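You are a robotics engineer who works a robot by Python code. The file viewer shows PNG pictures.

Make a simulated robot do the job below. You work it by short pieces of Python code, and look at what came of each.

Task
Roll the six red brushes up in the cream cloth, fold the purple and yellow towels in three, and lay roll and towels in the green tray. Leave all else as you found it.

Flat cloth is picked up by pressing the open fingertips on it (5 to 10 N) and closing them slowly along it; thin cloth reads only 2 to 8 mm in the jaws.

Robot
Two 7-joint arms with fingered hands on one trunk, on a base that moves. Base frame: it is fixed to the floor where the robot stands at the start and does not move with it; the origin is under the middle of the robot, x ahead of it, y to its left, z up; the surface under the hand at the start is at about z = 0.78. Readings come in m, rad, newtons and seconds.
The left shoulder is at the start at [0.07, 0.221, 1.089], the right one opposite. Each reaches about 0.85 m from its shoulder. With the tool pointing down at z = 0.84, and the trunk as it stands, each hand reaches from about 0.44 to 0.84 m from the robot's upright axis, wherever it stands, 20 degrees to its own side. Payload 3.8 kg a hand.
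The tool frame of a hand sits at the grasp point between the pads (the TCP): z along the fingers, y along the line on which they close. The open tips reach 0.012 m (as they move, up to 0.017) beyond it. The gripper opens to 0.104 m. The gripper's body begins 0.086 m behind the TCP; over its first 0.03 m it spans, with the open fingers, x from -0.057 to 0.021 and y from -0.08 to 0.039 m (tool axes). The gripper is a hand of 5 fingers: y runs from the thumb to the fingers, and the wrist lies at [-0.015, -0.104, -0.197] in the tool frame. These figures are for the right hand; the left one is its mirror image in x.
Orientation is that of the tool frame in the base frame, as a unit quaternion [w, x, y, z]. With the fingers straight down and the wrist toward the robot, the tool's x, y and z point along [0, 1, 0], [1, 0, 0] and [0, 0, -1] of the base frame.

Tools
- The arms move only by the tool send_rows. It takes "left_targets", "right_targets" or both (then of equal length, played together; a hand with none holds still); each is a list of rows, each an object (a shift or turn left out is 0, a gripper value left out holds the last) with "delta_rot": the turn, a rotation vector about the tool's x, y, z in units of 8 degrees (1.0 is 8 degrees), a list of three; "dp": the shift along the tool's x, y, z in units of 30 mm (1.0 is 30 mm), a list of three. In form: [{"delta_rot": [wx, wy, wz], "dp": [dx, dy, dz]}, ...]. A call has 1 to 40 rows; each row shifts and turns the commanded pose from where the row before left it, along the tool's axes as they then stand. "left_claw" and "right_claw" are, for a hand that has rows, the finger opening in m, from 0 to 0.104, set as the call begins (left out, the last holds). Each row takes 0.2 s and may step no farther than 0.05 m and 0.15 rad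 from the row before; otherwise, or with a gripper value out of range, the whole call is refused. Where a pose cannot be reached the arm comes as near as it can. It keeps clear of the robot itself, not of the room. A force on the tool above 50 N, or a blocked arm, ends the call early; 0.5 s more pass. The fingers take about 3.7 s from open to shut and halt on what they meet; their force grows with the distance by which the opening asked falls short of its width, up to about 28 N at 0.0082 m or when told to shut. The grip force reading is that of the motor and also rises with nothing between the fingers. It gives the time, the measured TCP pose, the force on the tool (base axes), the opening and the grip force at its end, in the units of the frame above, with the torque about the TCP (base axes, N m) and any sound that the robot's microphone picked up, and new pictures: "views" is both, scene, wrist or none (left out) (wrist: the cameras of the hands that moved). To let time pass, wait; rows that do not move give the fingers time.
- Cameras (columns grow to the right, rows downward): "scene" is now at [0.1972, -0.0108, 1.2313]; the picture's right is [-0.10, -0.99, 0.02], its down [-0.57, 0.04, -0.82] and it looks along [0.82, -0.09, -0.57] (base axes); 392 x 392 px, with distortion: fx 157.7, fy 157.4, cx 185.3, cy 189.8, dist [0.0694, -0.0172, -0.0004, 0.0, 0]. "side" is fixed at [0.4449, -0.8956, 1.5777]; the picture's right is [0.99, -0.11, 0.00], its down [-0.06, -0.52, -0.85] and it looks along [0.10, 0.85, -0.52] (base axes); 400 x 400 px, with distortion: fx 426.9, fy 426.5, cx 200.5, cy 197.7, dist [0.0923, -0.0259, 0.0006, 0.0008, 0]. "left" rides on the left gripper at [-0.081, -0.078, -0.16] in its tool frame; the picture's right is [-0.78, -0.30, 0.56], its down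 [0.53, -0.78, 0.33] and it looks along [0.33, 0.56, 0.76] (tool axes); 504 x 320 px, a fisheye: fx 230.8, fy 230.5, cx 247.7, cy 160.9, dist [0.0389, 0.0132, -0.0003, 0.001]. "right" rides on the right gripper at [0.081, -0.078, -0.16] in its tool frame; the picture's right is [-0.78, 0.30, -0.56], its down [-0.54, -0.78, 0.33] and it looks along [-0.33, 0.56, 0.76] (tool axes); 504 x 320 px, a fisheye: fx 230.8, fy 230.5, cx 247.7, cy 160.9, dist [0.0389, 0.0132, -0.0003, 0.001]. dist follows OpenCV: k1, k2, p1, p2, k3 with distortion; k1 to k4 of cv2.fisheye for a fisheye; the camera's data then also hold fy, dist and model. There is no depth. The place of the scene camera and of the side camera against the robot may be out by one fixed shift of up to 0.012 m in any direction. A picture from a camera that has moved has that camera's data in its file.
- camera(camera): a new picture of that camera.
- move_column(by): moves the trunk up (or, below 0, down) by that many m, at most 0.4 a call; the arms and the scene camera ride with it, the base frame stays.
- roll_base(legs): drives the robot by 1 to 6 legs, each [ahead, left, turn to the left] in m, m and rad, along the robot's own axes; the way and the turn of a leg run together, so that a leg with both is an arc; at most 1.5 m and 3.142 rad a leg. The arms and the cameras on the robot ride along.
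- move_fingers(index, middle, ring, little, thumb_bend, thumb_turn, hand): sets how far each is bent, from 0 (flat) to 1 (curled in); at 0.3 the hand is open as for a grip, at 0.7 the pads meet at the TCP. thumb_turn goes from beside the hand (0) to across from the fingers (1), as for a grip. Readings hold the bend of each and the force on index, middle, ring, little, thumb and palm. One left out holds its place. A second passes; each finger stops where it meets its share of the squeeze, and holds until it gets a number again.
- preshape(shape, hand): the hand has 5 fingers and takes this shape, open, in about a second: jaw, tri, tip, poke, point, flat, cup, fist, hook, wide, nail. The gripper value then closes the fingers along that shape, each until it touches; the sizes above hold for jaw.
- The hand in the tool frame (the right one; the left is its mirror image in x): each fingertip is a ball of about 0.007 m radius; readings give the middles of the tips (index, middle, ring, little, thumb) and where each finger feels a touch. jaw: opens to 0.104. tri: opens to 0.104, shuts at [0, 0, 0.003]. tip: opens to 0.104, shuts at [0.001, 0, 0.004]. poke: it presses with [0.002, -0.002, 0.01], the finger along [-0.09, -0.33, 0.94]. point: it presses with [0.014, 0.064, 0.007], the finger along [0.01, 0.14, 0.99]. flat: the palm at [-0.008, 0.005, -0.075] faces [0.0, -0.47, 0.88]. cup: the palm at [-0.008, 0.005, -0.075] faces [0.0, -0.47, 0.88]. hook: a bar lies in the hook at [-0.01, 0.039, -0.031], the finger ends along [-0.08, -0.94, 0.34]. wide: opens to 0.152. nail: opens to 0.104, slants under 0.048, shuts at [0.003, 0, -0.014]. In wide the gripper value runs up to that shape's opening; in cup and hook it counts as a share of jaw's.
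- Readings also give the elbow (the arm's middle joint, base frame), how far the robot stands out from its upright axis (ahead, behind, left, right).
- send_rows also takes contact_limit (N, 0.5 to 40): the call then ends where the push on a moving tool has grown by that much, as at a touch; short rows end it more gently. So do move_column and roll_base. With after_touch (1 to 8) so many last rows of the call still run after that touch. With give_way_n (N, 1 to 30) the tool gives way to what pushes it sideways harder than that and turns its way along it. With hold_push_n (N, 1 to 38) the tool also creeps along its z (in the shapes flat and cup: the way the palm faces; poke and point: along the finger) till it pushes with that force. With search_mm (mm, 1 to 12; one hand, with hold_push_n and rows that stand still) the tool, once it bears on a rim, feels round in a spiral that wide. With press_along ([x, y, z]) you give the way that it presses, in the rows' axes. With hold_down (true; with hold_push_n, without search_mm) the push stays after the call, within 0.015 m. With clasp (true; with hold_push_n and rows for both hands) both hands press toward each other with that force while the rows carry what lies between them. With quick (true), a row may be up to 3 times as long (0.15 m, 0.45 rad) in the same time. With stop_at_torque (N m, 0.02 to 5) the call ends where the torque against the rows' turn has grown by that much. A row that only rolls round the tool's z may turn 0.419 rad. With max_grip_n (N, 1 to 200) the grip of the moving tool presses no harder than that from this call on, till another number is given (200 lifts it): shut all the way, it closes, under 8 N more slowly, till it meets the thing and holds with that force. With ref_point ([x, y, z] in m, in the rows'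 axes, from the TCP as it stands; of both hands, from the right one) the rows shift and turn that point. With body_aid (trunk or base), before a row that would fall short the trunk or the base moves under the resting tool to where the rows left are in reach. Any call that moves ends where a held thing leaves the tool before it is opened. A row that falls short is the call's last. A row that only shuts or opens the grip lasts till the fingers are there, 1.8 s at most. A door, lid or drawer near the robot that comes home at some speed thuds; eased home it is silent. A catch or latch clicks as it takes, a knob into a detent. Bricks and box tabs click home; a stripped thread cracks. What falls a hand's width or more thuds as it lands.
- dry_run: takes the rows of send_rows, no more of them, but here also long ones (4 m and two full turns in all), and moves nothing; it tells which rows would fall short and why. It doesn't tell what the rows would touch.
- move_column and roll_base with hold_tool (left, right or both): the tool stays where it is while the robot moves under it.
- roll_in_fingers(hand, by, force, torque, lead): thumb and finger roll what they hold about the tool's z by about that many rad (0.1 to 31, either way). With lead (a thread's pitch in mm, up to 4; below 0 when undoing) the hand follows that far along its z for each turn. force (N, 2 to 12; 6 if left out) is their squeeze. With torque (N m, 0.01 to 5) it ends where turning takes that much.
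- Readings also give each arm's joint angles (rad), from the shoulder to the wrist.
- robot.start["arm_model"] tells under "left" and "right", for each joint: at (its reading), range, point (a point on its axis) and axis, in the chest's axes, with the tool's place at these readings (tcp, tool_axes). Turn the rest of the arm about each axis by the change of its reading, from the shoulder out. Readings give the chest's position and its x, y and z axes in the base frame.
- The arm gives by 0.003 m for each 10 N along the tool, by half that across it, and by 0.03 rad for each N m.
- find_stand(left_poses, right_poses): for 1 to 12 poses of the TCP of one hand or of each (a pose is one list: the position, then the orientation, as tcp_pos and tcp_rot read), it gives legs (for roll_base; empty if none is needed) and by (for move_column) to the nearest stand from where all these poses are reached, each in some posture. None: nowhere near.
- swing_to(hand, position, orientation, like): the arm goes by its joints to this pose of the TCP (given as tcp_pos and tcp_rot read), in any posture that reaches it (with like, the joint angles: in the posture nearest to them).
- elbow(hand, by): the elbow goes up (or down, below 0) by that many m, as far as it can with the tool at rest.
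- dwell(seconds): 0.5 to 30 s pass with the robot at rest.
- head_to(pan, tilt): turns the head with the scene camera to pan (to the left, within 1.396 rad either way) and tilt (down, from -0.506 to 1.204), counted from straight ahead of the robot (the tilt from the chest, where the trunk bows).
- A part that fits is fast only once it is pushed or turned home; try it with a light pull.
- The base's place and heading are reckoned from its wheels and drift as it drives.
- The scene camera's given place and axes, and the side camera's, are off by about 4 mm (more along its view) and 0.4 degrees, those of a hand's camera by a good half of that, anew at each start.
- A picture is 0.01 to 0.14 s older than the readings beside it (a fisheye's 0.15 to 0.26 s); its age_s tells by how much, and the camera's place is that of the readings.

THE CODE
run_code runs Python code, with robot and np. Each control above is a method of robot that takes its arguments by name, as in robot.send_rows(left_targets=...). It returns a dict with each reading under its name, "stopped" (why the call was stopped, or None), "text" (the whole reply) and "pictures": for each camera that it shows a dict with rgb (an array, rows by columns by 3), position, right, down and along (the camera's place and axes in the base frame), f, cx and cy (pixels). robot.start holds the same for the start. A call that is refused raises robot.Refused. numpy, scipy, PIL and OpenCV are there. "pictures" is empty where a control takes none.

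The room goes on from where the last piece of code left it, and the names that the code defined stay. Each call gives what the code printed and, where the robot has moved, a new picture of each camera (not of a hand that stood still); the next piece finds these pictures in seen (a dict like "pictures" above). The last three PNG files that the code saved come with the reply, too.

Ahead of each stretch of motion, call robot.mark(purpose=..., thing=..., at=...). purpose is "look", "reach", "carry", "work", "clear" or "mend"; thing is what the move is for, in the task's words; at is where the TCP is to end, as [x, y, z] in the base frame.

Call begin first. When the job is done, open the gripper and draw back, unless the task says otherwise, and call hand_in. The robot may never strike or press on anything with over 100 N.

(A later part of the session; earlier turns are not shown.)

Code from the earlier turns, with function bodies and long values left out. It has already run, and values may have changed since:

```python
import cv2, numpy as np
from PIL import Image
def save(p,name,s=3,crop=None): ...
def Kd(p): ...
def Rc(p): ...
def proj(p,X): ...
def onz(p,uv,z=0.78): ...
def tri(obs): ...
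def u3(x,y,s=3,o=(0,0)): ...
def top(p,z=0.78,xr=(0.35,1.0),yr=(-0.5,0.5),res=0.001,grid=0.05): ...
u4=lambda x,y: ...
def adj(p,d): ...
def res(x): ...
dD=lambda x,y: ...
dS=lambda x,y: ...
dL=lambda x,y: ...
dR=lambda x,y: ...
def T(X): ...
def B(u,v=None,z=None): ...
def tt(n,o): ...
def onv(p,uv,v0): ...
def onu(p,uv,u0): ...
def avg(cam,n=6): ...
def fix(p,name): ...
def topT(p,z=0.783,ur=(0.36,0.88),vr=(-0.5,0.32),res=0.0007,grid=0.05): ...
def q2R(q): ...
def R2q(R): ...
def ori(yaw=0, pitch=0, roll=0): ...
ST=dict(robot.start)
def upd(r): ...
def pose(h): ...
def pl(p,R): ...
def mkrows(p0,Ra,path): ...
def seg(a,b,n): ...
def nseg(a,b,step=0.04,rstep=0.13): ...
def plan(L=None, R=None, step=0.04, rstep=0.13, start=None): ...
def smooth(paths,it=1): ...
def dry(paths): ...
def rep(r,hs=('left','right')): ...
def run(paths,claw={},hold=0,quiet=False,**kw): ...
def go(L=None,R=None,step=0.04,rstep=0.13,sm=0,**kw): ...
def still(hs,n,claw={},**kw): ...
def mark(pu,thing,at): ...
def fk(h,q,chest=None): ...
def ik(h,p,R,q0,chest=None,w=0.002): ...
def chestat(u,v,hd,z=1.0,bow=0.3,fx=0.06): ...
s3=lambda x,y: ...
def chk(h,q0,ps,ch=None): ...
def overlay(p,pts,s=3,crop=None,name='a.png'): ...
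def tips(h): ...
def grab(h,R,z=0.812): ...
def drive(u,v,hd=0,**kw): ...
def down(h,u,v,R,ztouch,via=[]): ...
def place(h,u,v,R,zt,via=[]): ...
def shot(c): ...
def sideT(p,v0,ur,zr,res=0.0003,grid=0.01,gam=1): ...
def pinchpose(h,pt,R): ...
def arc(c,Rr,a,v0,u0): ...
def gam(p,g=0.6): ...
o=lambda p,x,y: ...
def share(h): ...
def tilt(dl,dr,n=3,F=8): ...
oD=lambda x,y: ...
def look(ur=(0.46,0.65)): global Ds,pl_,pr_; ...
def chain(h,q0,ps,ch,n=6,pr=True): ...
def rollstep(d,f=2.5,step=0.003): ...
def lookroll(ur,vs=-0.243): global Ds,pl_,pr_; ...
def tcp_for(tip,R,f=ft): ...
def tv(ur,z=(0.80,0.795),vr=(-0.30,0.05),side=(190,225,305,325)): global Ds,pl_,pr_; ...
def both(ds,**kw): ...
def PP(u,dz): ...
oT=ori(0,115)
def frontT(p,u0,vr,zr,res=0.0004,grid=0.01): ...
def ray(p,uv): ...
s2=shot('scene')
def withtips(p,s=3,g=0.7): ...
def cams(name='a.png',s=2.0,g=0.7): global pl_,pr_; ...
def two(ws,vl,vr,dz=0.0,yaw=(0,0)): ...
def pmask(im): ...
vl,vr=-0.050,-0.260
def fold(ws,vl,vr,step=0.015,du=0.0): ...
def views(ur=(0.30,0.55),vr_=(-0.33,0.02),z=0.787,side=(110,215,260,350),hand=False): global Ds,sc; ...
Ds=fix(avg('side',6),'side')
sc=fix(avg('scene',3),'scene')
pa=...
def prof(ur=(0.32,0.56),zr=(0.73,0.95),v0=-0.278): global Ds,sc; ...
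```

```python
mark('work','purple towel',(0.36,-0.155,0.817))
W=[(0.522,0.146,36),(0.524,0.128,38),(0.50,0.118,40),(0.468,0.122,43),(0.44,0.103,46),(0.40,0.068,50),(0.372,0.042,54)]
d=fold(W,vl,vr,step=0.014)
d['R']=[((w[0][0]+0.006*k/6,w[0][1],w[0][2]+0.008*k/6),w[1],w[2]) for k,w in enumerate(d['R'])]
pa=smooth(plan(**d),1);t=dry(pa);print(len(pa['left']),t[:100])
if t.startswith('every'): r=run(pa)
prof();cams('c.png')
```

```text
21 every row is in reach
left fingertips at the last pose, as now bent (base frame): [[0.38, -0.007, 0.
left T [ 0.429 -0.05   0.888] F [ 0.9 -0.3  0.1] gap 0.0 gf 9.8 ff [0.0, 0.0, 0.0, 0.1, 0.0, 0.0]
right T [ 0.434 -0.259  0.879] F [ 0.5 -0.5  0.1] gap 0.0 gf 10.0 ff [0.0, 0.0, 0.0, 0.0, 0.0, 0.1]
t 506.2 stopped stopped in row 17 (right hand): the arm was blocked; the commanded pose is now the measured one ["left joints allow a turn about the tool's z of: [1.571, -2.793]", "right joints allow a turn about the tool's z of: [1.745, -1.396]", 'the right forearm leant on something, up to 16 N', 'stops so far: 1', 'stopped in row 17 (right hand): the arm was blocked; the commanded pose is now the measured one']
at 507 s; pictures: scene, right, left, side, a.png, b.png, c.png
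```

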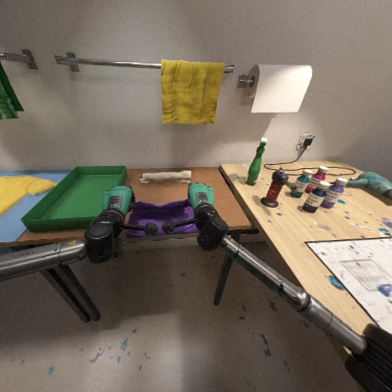

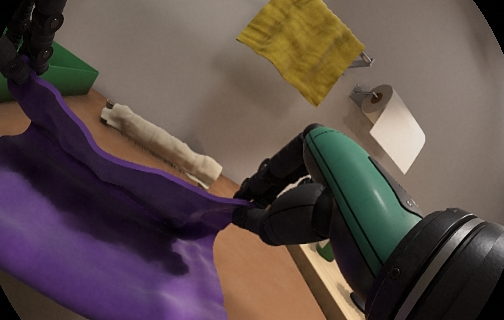

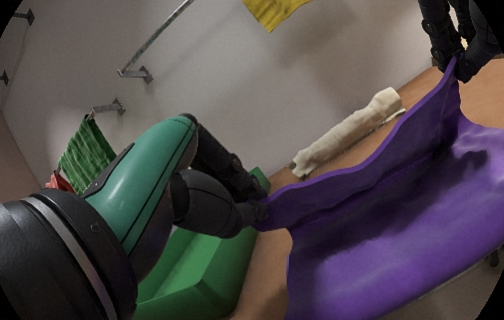

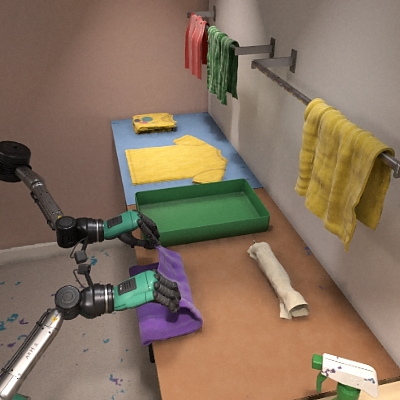

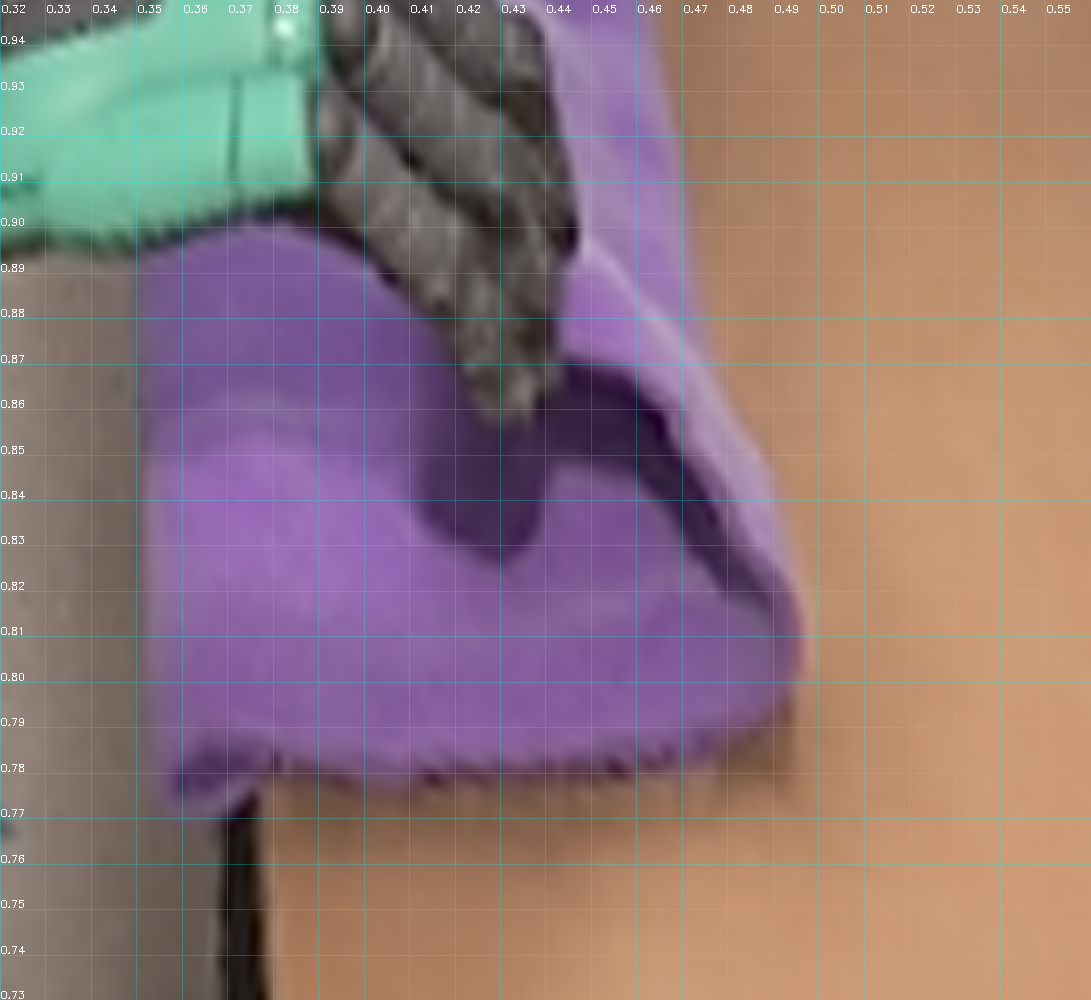

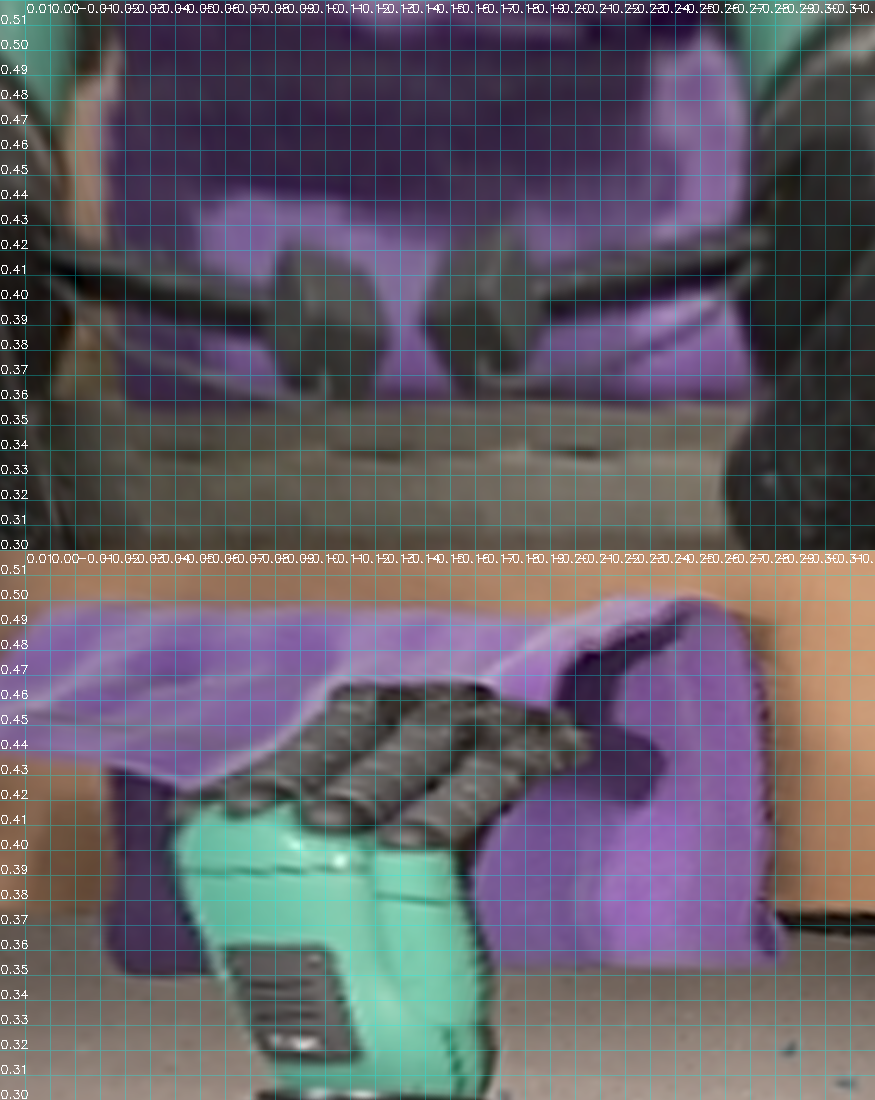

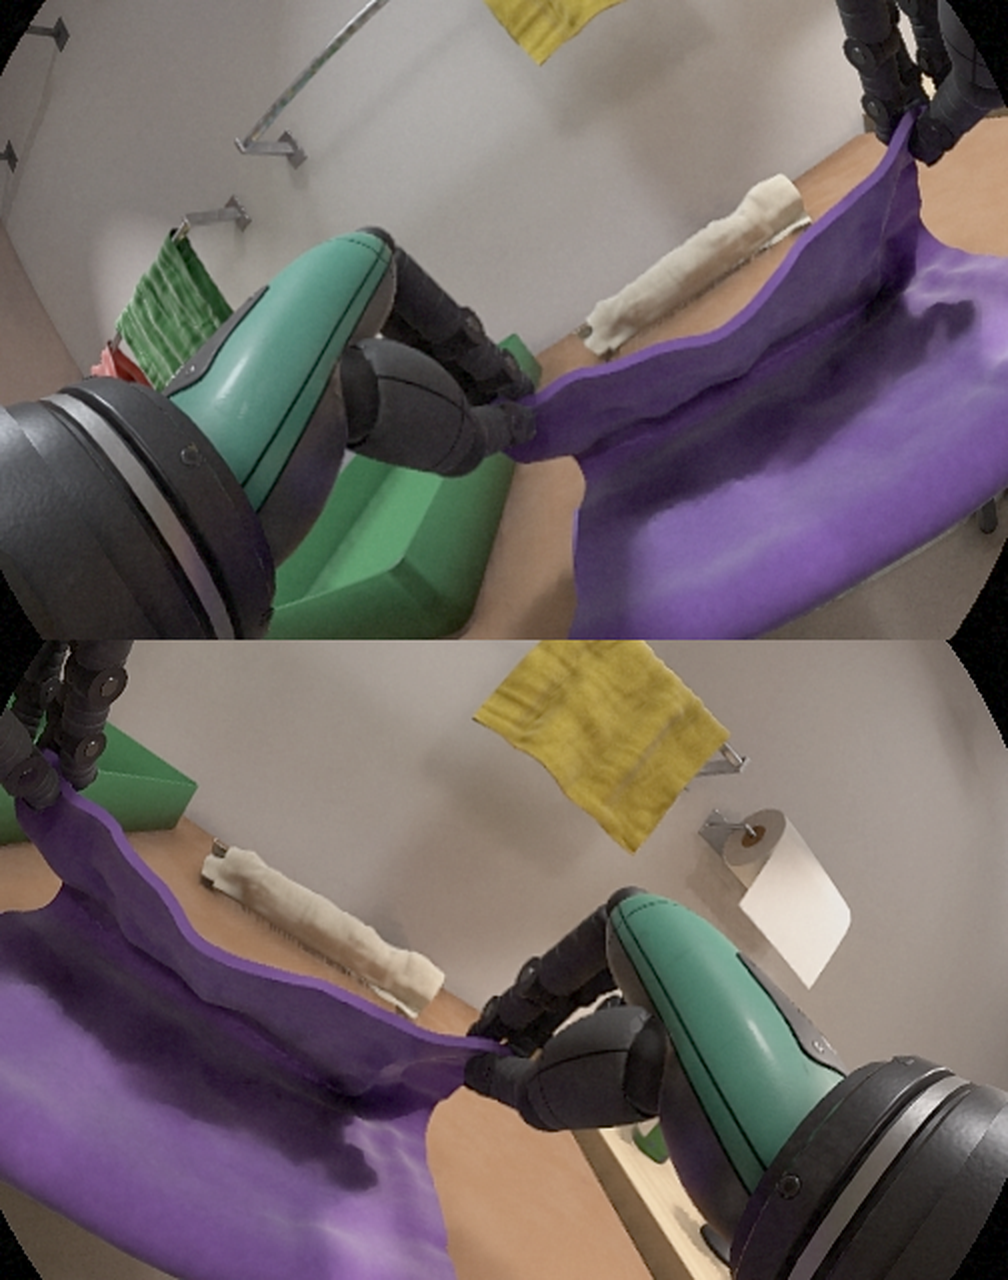

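```python
print(r['text'][:1500])
print('elbows',T(ST['left_elbow']),T(ST['right_elbow']),ST['right_joint angles'],ST['left_joint angles'])
pts=fk('right',ST['right_joint angles'])[2];print(np.round([T(x) for x in pts],3))
sc=fix(avg('scene',3),'scene');save(sc,'a.png',5,(200,130,392,392))
Image.fromarray(topT(sc,0.80,(-0.2,0.9),(-1.2,-0.3),0.001,0.05)).save('b.png')
```

```text
t: 506.2
left_tcp_pos: [0.4317, 0.0052, 0.8882]
left_tcp_rot: [0.266, 0.606, 0.687, 0.3]
left_force: [0.9, -0.2, 0.1]
left_torque: [0.03, 0.06, 0.04]
left_finger_gap: 0.0
left_grasp_force: 9.8
left_shape: jaw
left_bend: [0.7, 0.72, 0.72, 0.72, 0.7, 1.0]
left_finger forces: [0.0, 0.0, 0.0, 0.1, 0.0, 0.0]
left_fingertips: [[-0.0058, 0.0011, 0.0039], [0.0103, -0.001, 0.0041], [0.0269, -0.0005, 0.0004], [0.0429, 0.002, -0.0134], [-0.0004, -0.0125, 0.0036]]
left_joint angles: [1.443, 0.815, -1.621, 1.965, -0.297, -1.178, 1.726]
left_elbow: [0.036, 0.2611, 1.0139]
right_tcp_pos: [0.4631, -0.202, 0.8792]
right_tcp_rot: [0.261, 0.605, 0.69, 0.299]
right_force: [0.6, -0.4, 0.1]
right_torque: [0.02, 0.06, 0.08]
right_finger_gap: 0.0
right_grasp_force: 10.0
right_shape: jaw
right_bend: [0.68, 0.71, 0.72, 0.72, 0.7, 1.0]
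right_finger forces: [0.0, 0.0, 0.0, 0.0, 0.0, 0.1]
right_fingertips: [[0.0063, 0.0049, 0.005], [-0.0097, 0.0014, 0.0035], [-0.0277, 0.001, 0.0006], [-0.043, 0.0021, -0.0123], [0.0007, -0.0092, 0.0042]]
right_joint angles: [0.691, 0.524, -0.768, 1.92, -0.476, -0.946, 1.126]
right_elbow: [0.0611, -0.505, 0.8661]
left joints allow a turn about the tool's z of: [1.571, -2.793]
right joints allow a turn about the tool's z of: [1.745, -1.396]
the right forearm leant on something, up to 16 N
trunk travel left (down, up): [-0.173, 0.283]
robot x, y, heading: [-0.1879, -0.1847, 0.126]
stands out: [0.66, 0.39, 0.48, 0.42]
chest position: [-0.1596, -0.1798, 1.097]
chest axes: [[0.
elbows [0.069 0.254 1.014] [-0.004 -0.509  0.866] [0.691, 0.524, -0.768, 1.92, -0.476, -0.946, 1.126] [1.443, 0.815, -1.621, 1.965, -0.297, -1.178, 1.726]
[[-0.143 -0.31   1.089]
 [-0.143 -0.379  1.089]
 [-0.108 -0.423  1.022]
 [-0.003 -0.508  0.865]
 [ 0.08  -0.439  0.874]
 [ 0.218 -0.276  0.938]
 [ 0.273 -0.275  0.932]]
at 507 s; pictures: a.png, b.png
```

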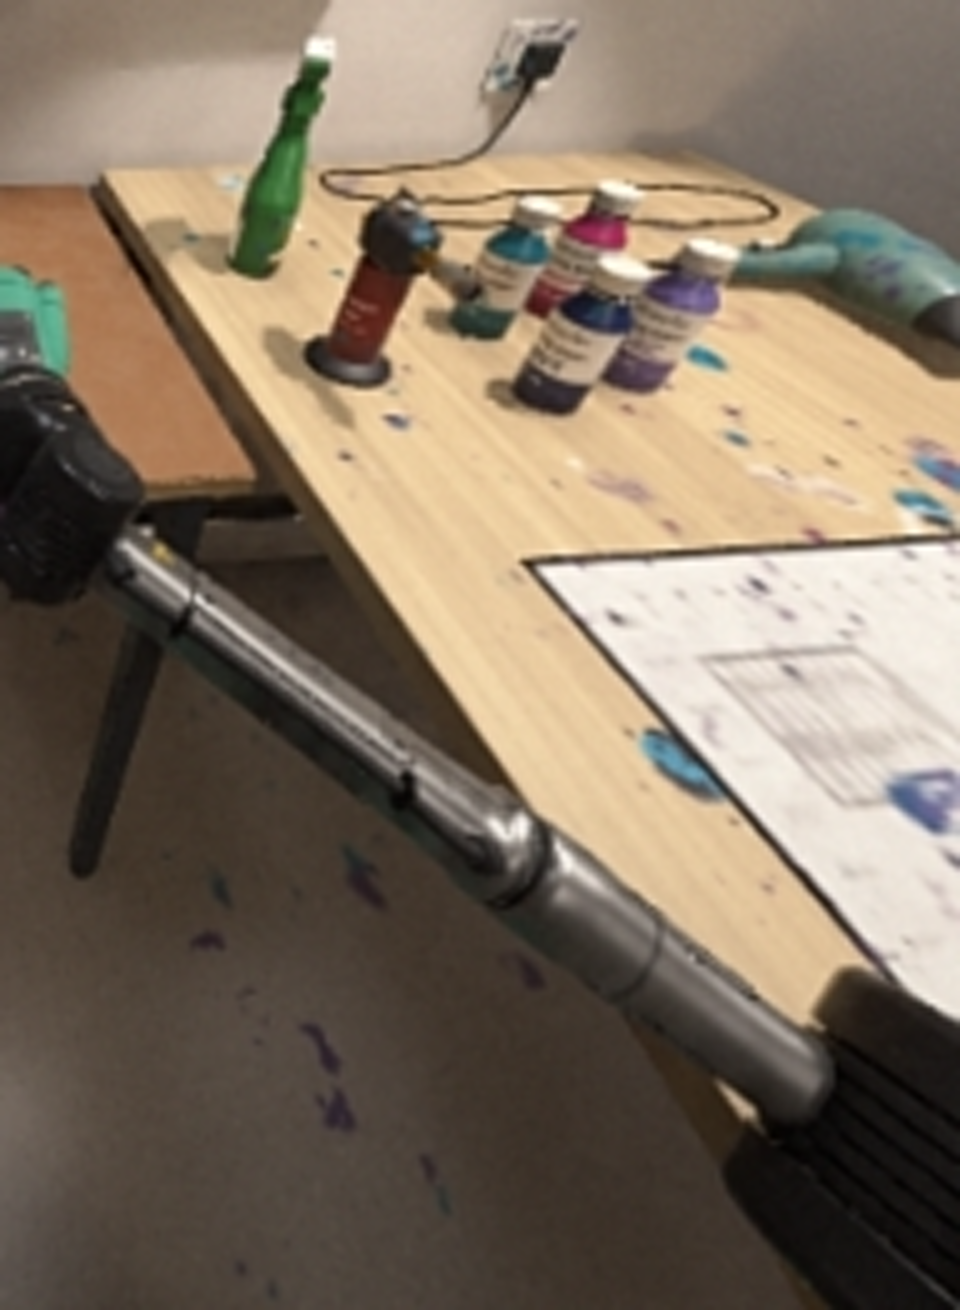

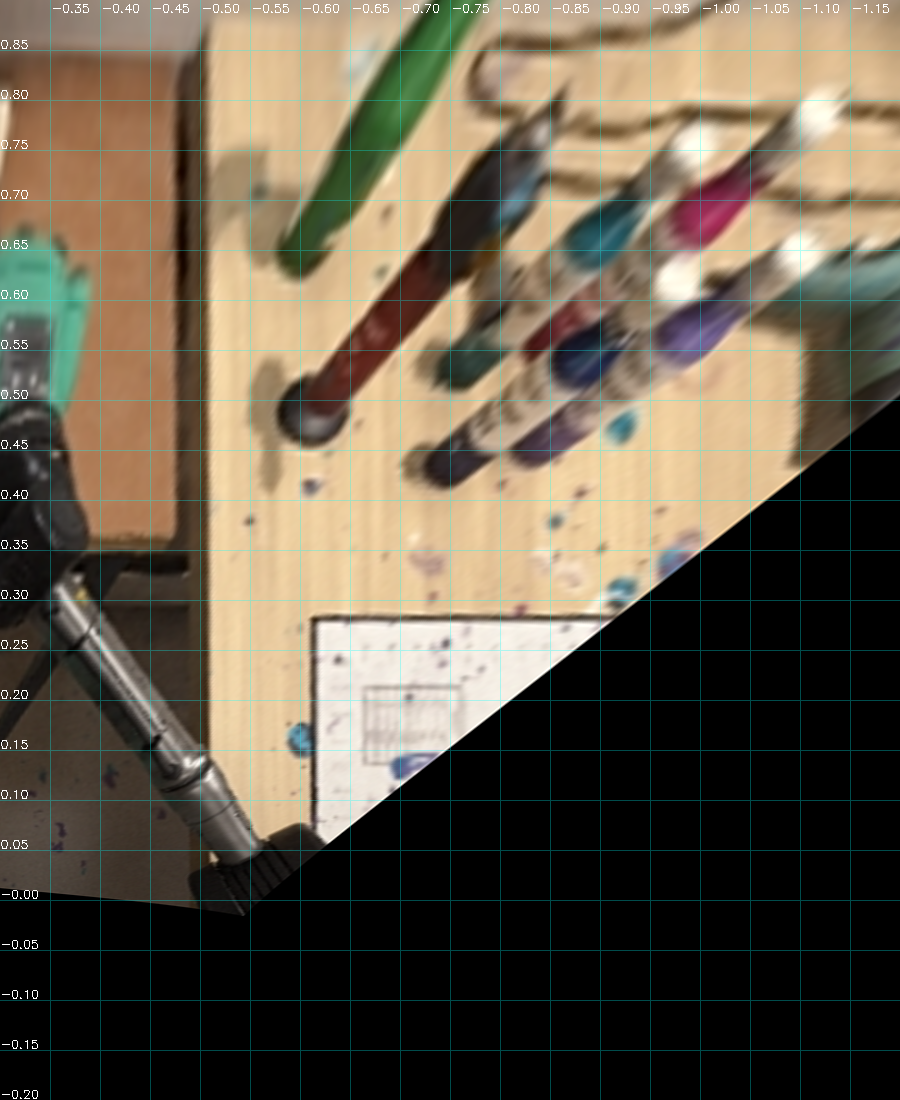

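```python
robot.mark(purpose='look',thing='the side table beside the right elbow',at=[float(x) for x in pose('right')[0]])
hp=list(ST['head pan, tilt'])
r=upd(robot.head_to(pan=-1.15,tilt=0.6))
s3=fix(r['pictures']['scene'],'scene');save(s3,'a.png',3)
Image.fromarray(topT(s3,0.80,(-0.6,0.6),(-1.2,-0.3),0.0012,0.05)).save('b.png')
```

```text
at 508 s; pictures: scene, side, a.png, b.png
```

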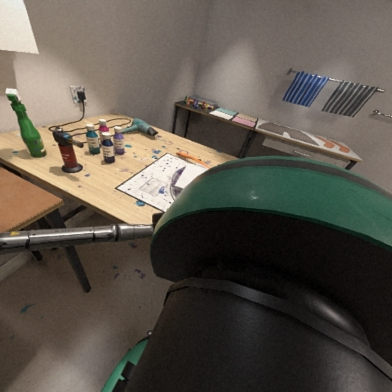

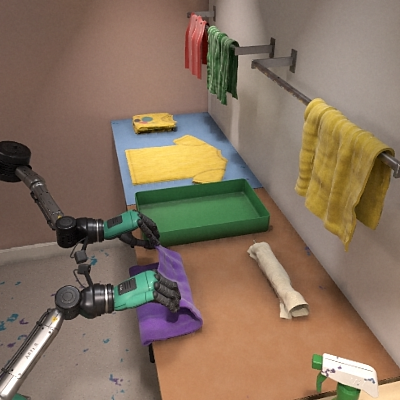

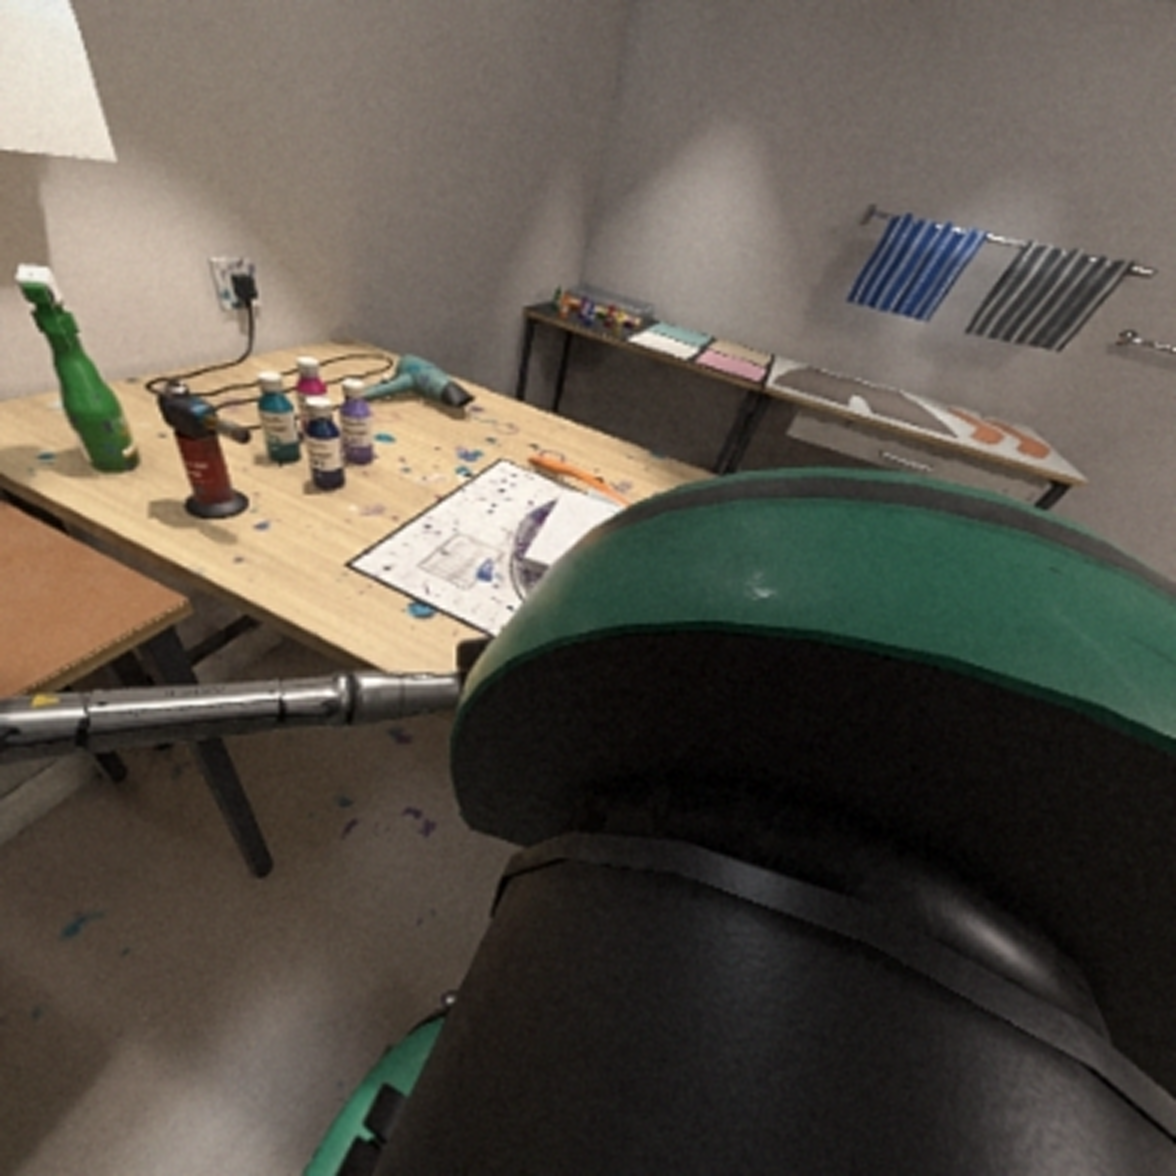

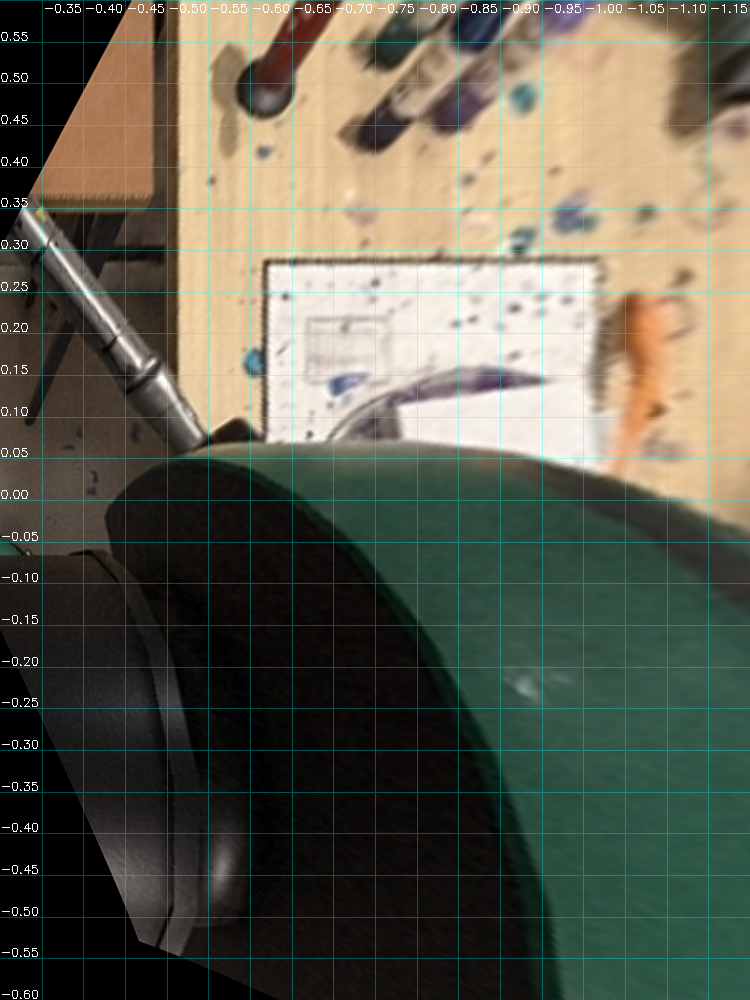

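```python
robot.mark(purpose='mend',thing='purple towel',at=[float(x) for x in pose('right')[0]])
r=upd(robot.head_to(pan=0.0,tilt=0.5))
r=upd(robot.elbow(hand='right',by=0.16));rep(r,['left','right'])
print('elbows',T(ST['left_elbow']),T(ST['right_elbow']),ST['right_joint angles'])
ch=(np.array(ST['chest position']),np.array(ST['chest axes']).T)
_=chain('right',ST['right_joint angles'],[((0.40,vr,0.85),ori(0,48)),((0.362,vr,0.812),ori(0,50)),((0.30,vr,0.83),ori(0,50))],ch)
```

```text
left T [ 0.429 -0.05   0.888] F [ 0.6 -0.5  0. ] gap 0.0 gf 9.6 ff [0.0, 0.0, 0.1, 0.1, 0.1, 0.0]
right T [ 0.433 -0.259  0.879] F [ 0.8 -0.3  0.2] gap 0.0 gf 10.0 ff [0.0, 0.1, 0.1, 0.0, 0.1, 0.0]
t 512.0 stopped None ['stops so far: 1']
elbows [0.069 0.254 1.014] [ 0.079 -0.56   1.028] [1.539, 0.761, -1.744, 1.922, -0.274, -1.189, 1.808]
r [ 0.4  -0.26  0.85] [ 1.47  0.78 -1.79  1.99 -0.4  -1.28  1.86] 0.0 0.0 elb [ 0.07 -0.56  1.01] wr [ 0.18 -0.27  0.9 ]
r [ 0.362 -0.26   0.812] [ 1.38  0.78 -1.86  2.02 -0.56 -1.37  1.93] 0.0 0.0 elb [ 0.06 -0.57  0.99] wr [ 0.14 -0.27  0.86]
r [ 0.3  -0.26  0.83] [ 1.35  0.85 -1.9   2.24 -0.61 -1.52  1.87] 0.0 0.0 elb [ 0.05 -0.58  0.99] wr [ 0.08 -0.27  0.88]
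at 512 s; pictures: scene, side
```

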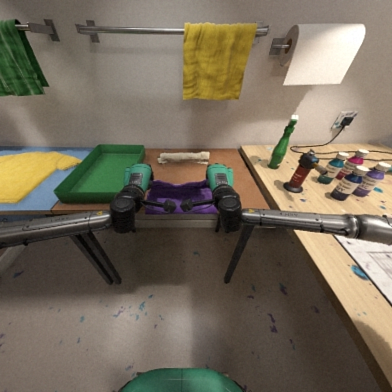

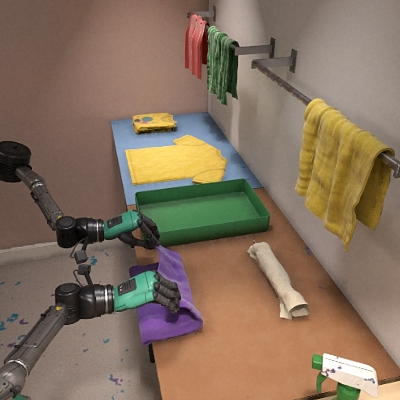

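```python
mark('work','purple towel',(0.36,-0.155,0.817))
L=[((0.40,vl,0.862),ori(0,48),0.014),((0.372,vl,0.837),ori(0,50),0.012),((0.359,vl,0.820),ori(0,50),0.008)]
R=[((0.405,vr,0.853),ori(0,48),0.014),((0.378,vr,0.829),ori(0,50),0.012),((0.364,vr,0.813),ori(0,50),0.008)]
r=go(L=L,R=R);print('elbows',T(ST['left_elbow']),T(ST['right_elbow']))
prof(zr=(0.73,0.90));cams('c.png')
```

```text
left T [ 0.359 -0.049  0.821] F [ 0.9 -0.2  0.3] gap 0.0 gf 9.9 ff [0.1, 0.1, 0.1, 0.1, 0.0, 0.1]
right T [ 0.363 -0.26   0.813] F [ 0.6 -0.5  0.1] gap 0.0 gf 9.5 ff [0.0, 0.0, 0.0, 0.1, 0.0, 0.0]
t 514.7 stopped None ["left joints allow a turn about the tool's z of: [1.745, -2.793]", "right joints allow a turn about the tool's z of: [2.793, -1.745]", 'stops so far: 1']
elbows [0.046 0.261 0.979] [ 0.061 -0.565  0.989]
at 515 s; pictures: scene, right, left, side, a.png, b.png, c.png
```

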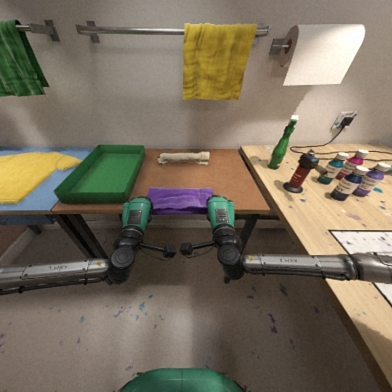

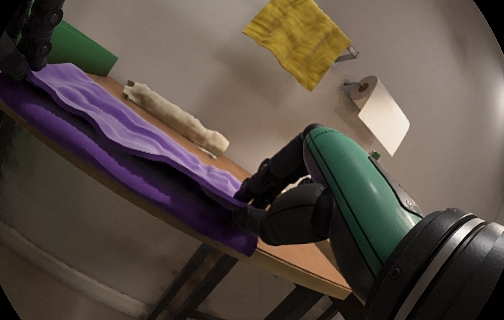

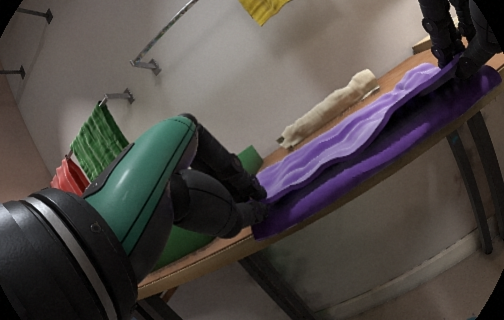

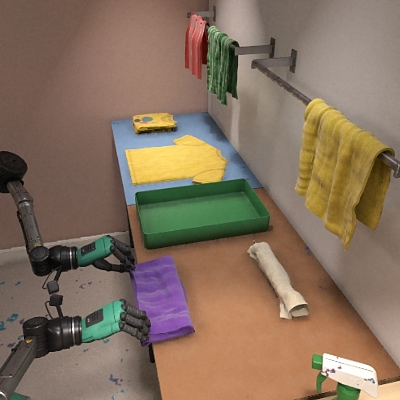

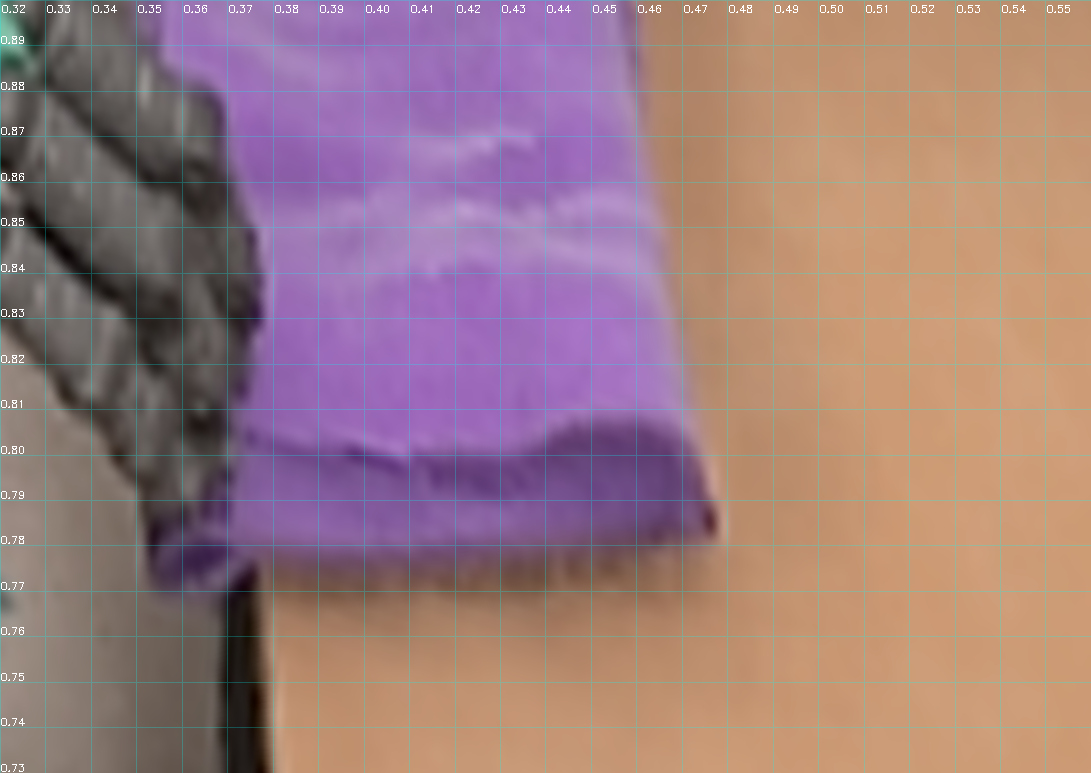

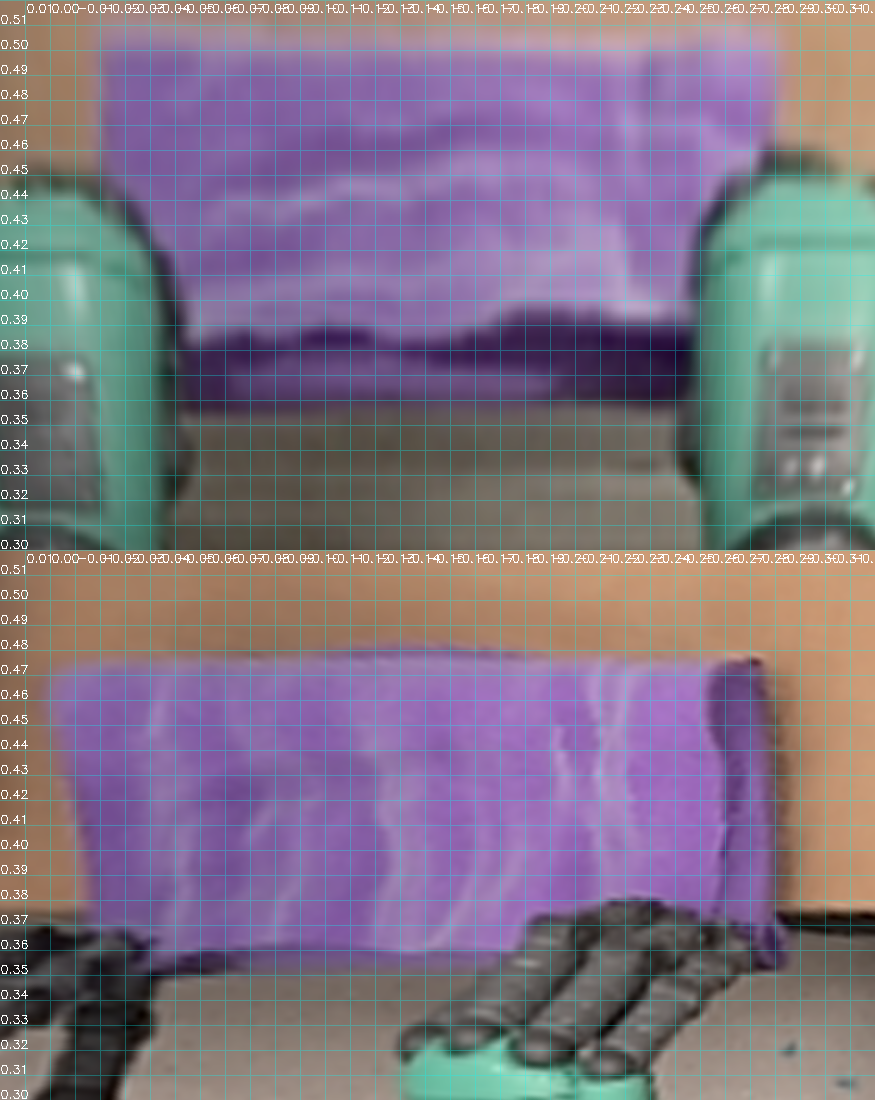

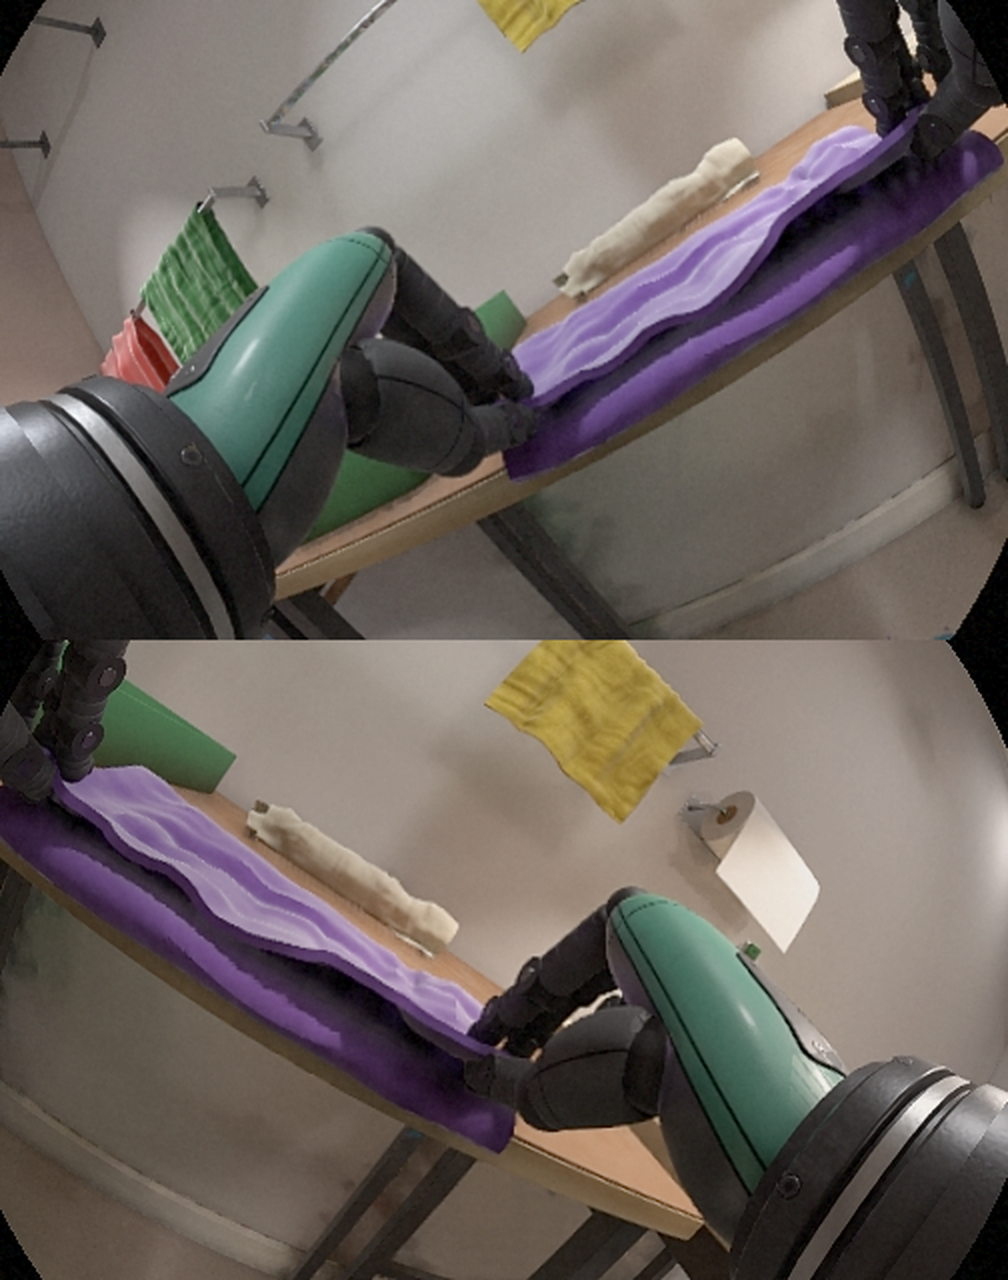

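```python
Image.fromarray(np.vstack([frontT(gam(x,0.9),0.743,(-0.45,-0.13),(1.04,1.12),0.0003) for x in (s2,sc,Ds)])).save('a.png')
qL=np.array(ST['left_joint angles']);qR=np.array(ST['right_joint angles'])
ch0=(np.array(ST['chest position']),np.array(ST['chest axes']).T)
for bu,bv in [(0.04,-0.16),(0.06,-0.16),(0.04,-0.18)]:
    print('base',bu,bv);du=bu+0.21;dv=bv+0.159
    ch=chestat(bu,bv,0,1.097,0.207,0.03)
    for h,q,v0,v1 in (('left',qL,-0.05,-0.19),('right',qR,-0.26,-0.395)):
        q1=chain(h,q,[((0.33,v0,0.84),ori(0,52)),((0.37,(v0+v1-dv)/2,0.97),ori(0,85)),((0.685-du,v1-dv,1.09),oT)],ch0,pr=(bu==0.04 and bv==-0.16))
        chain(h,q1,[((0.685,v1,1.09),oT),((0.75,v1,1.09),oT),((0.675,v1,1.115),ori(0,108)),((0.605,v1,1.27),ori(0,85))],ch)
```

```text
base 0.04 -0.16
l [ 0.33 -0.05  0.84] [ 1.26  0.88 -1.75  2.17 -0.65 -1.41  1.83] 0.0 0.0 elb [0.04 0.27 0.98] wr [ 0.11 -0.04  0.88]
l [ 0.37  -0.119  0.97 ] [ 1.35  0.6  -1.74  1.92 -1.07 -1.57  1.86] 0.0 0.0 elb [0.09 0.2  0.98] wr [ 0.16 -0.1   0.88]
l [ 0.435 -0.189  1.09 ] [ 1.5   0.22 -1.71  1.29 -1.35 -1.61  2.09] 0.0 0.0 elb [0.14 0.1  1.  ] wr [ 0.3  -0.17  0.91]
l [ 0.685 -0.19   1.09 ] [ 1.5   0.22 -1.71  1.29 -1.35 -1.61  2.09] 0.0 0.0 elb [0.39 0.1  1.  ] wr [ 0.55 -0.18  0.91]
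l [ 0.75 -0.19  1.09] [ 1.5   0.05 -1.7   0.88 -1.33 -1.52  2.32] 0.0 0.0 elb [0.39 0.05 1.01] wr [ 0.62 -0.18  0.91]
l [ 0.675 -0.19   1.115] [ 1.53  0.3  -1.66  1.51 -1.22 -1.53  1.94] 0.0 0.0 elb [0.39 0.12 1.02] wr [ 0.52 -0.18  0.95]
l [ 0.605 -0.19   1.27 ] [ 1.78  0.38 -1.29  2.   -0.44 -1.49  1.32] 0.0 0.0 elb [0.39 0.14 1.1 ] wr [ 0.4  -0.18  1.18]
r [ 0.33 -0.26  0.84] [ 1.37  0.84 -1.86  2.16 -0.61 -1.46  1.88] 0.0 0.0 elb [ 0.05 -0.58  0.99] wr [ 0.11 -0.27  0.88]
r [ 0.37  -0.327  0.97 ] [ 1.46  0.98 -1.87  2.06 -1.11 -1.49  2.11] 0.0 0.0 elb [ 0.03 -0.61  1.02] wr [ 0.16 -0.34  0.88]
r [ 0.435 -0.394  1.09 ] [ 1.57  0.89 -1.8   1.58 -1.4  -1.58  2.47] 0.0 0.0 elb [ 0.06 -0.59  1.04] wr [ 0.3  -0.41  0.91]
r [ 0.685 -0.395  1.09 ] [ 1.57  0.9  -1.8   1.59 -1.4  -1.58  2.47] 0.0 0.0 elb [ 0.31 -0.59  1.04] wr [ 0.55 -0.41  0.91]
r [ 0.75  -0.395  1.09 ] [ 1.57  0.71 -1.78  1.25 -1.36 -1.53  2.62] 0.0 0.0 elb [ 0.34 -0.55  1.03] wr [ 0.62 -0.41  0.91]
r [ 0.675 -0.395  1.115] [ 1.64  1.02 -1.78  1.8  -1.29 -1.44  2.37] 0.0 0.0 elb [ 0.28 -0.61  1.06] wr [ 0.52 -0.41  0.95]
r [ 0.605 -0.395  1.27 ] [ 2.07  1.36 -1.55  2.31 -0.3  -0.97  1.74] 0.0 0.0 elb [ 0.2  -0.66  1.12] wr [ 0.4  -0.41  1.18]
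base 0.06 -0.16
l [ 0.685 -0.19   1.09 ] [ 1.49  0.26 -1.72  1.39 -1.36 -1.63  2.03] 0.0 0.0 elb [0.41 0.11 1.  ] wr [ 0.55 -0.18  0.91]
l [ 0.75 -0.19  1.09] [ 1.5   0.11 -1.7   1.03 -1.34 -1.55  2.24] 0.0 0.0 elb [0.41 0.07 1.01] wr [ 0.62 -0.18  0.91]
l [ 0.675 -0.19   1.115] [ 1.53  0.33 -1.66  1.6  -1.23 -1.55  1.89] 0.0 0.0 elb [0.41 0.13 1.02] wr [ 0.52 -0.18  0.95]
l [ 0.605 -0.19   1.27 ] [ 1.77  0.38 -1.27  2.06 -0.44 -1.54  1.28] 0.0 0.0 elb [0.41 0.14 1.09] wr [ 0.4  -0.18  1.18]
r [ 0.685 -0.395  1.09 ] [ 1.57  0.95 -1.81  1.68 -1.41 -1.6   2.43] 0.0 0.0 elb [ 0.32 -0.6   1.04] wr [ 0.55 -0.41  0.91]
r [ 0.75  -0.395  1.09 ] [ 1.57  0.77 -1.78  1.37 -1.37 -1.54  2.57] 0.0 0.0 elb [ 0.35 -0.56  1.04] wr [ 0.62 -0.41  0.91]
r [ 0.675 -0.395  1.115] [ 1.63  1.07 -1.79  1.88 -1.3  -1.46  2.34] 0.0 0.0 elb [ 0.29 -0.62  1.06] wr [ 0.52 -0.41  0.95]
r [ 0.605 -0.395  1.27 ] [ 2.06  1.41 -1.52  2.38 -0.27 -0.99  1.71] 0.0 0.0 elb [ 0.2  -0.66  1.11] wr [ 0.4  -0.41  1.18]
base 0.04 -0.18
l [ 0.685 -0.19   1.09 ] [ 1.5   0.28 -1.71  1.34 -1.36 -1.6   2.1 ] 0.0 0.0 elb [0.38 0.09 1.  ] wr [ 0.55 -0.18  0.91]
l [ 0.75 -0.19  1.09] [ 1.5   0.12 -1.69  0.95 -1.34 -1.52  2.31] 0.0 0.0 elb [0.39 0.05 1.01] wr [ 0.62 -0.18  0.91]
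l [ 0.675 -0.19   1.115] [ 1.53  0.37 -1.66  1.56 -1.23 -1.52  1.95] 0.0 0.0 elb [0.38 0.12 1.02] wr [ 0.52 -0.18  0.95]
l [ 0.605 -0.19   1.27 ] [ 1.79  0.45 -1.3   2.05 -0.41 -1.48  1.34] 0.0 0.0 elb [0.38 0.14 1.1 ] wr [ 0.4  -0.18  1.18]
r [ 0.685 -0.395  1.09 ] [ 1.57  0.86 -1.8   1.6  -1.39 -1.59  2.43] 0.0 0.0 elb [ 0.32 -0.6   1.04] wr [ 0.55 -0.41  0.91]
r [ 0.75  -0.395  1.09 ] [ 1.57  0.67 -1.78  1.26 -1.36 -1.53  2.58] 0.0 0.0 elb [ 0.35 -0.56  1.03] wr [ 0.62 -0.41  0.91]
r [ 0.675 -0.395  1.115] [ 1.63  0.98 -1.78  1.8  -1.28 -1.45  2.33] 0.0 0.0 elb [ 0.29 -0.63  1.06] wr [ 0.52 -0.41  0.95]
r [ 0.605 -0.395  1.27 ] [ 2.06  1.29 -1.54  2.31 -0.29 -1.04  1.71] 0.0 0.0 elb [ 0.21 -0.67  1.12] wr [ 0.4  -0.41  1.18]
at 515 s; pictures: a.png
```

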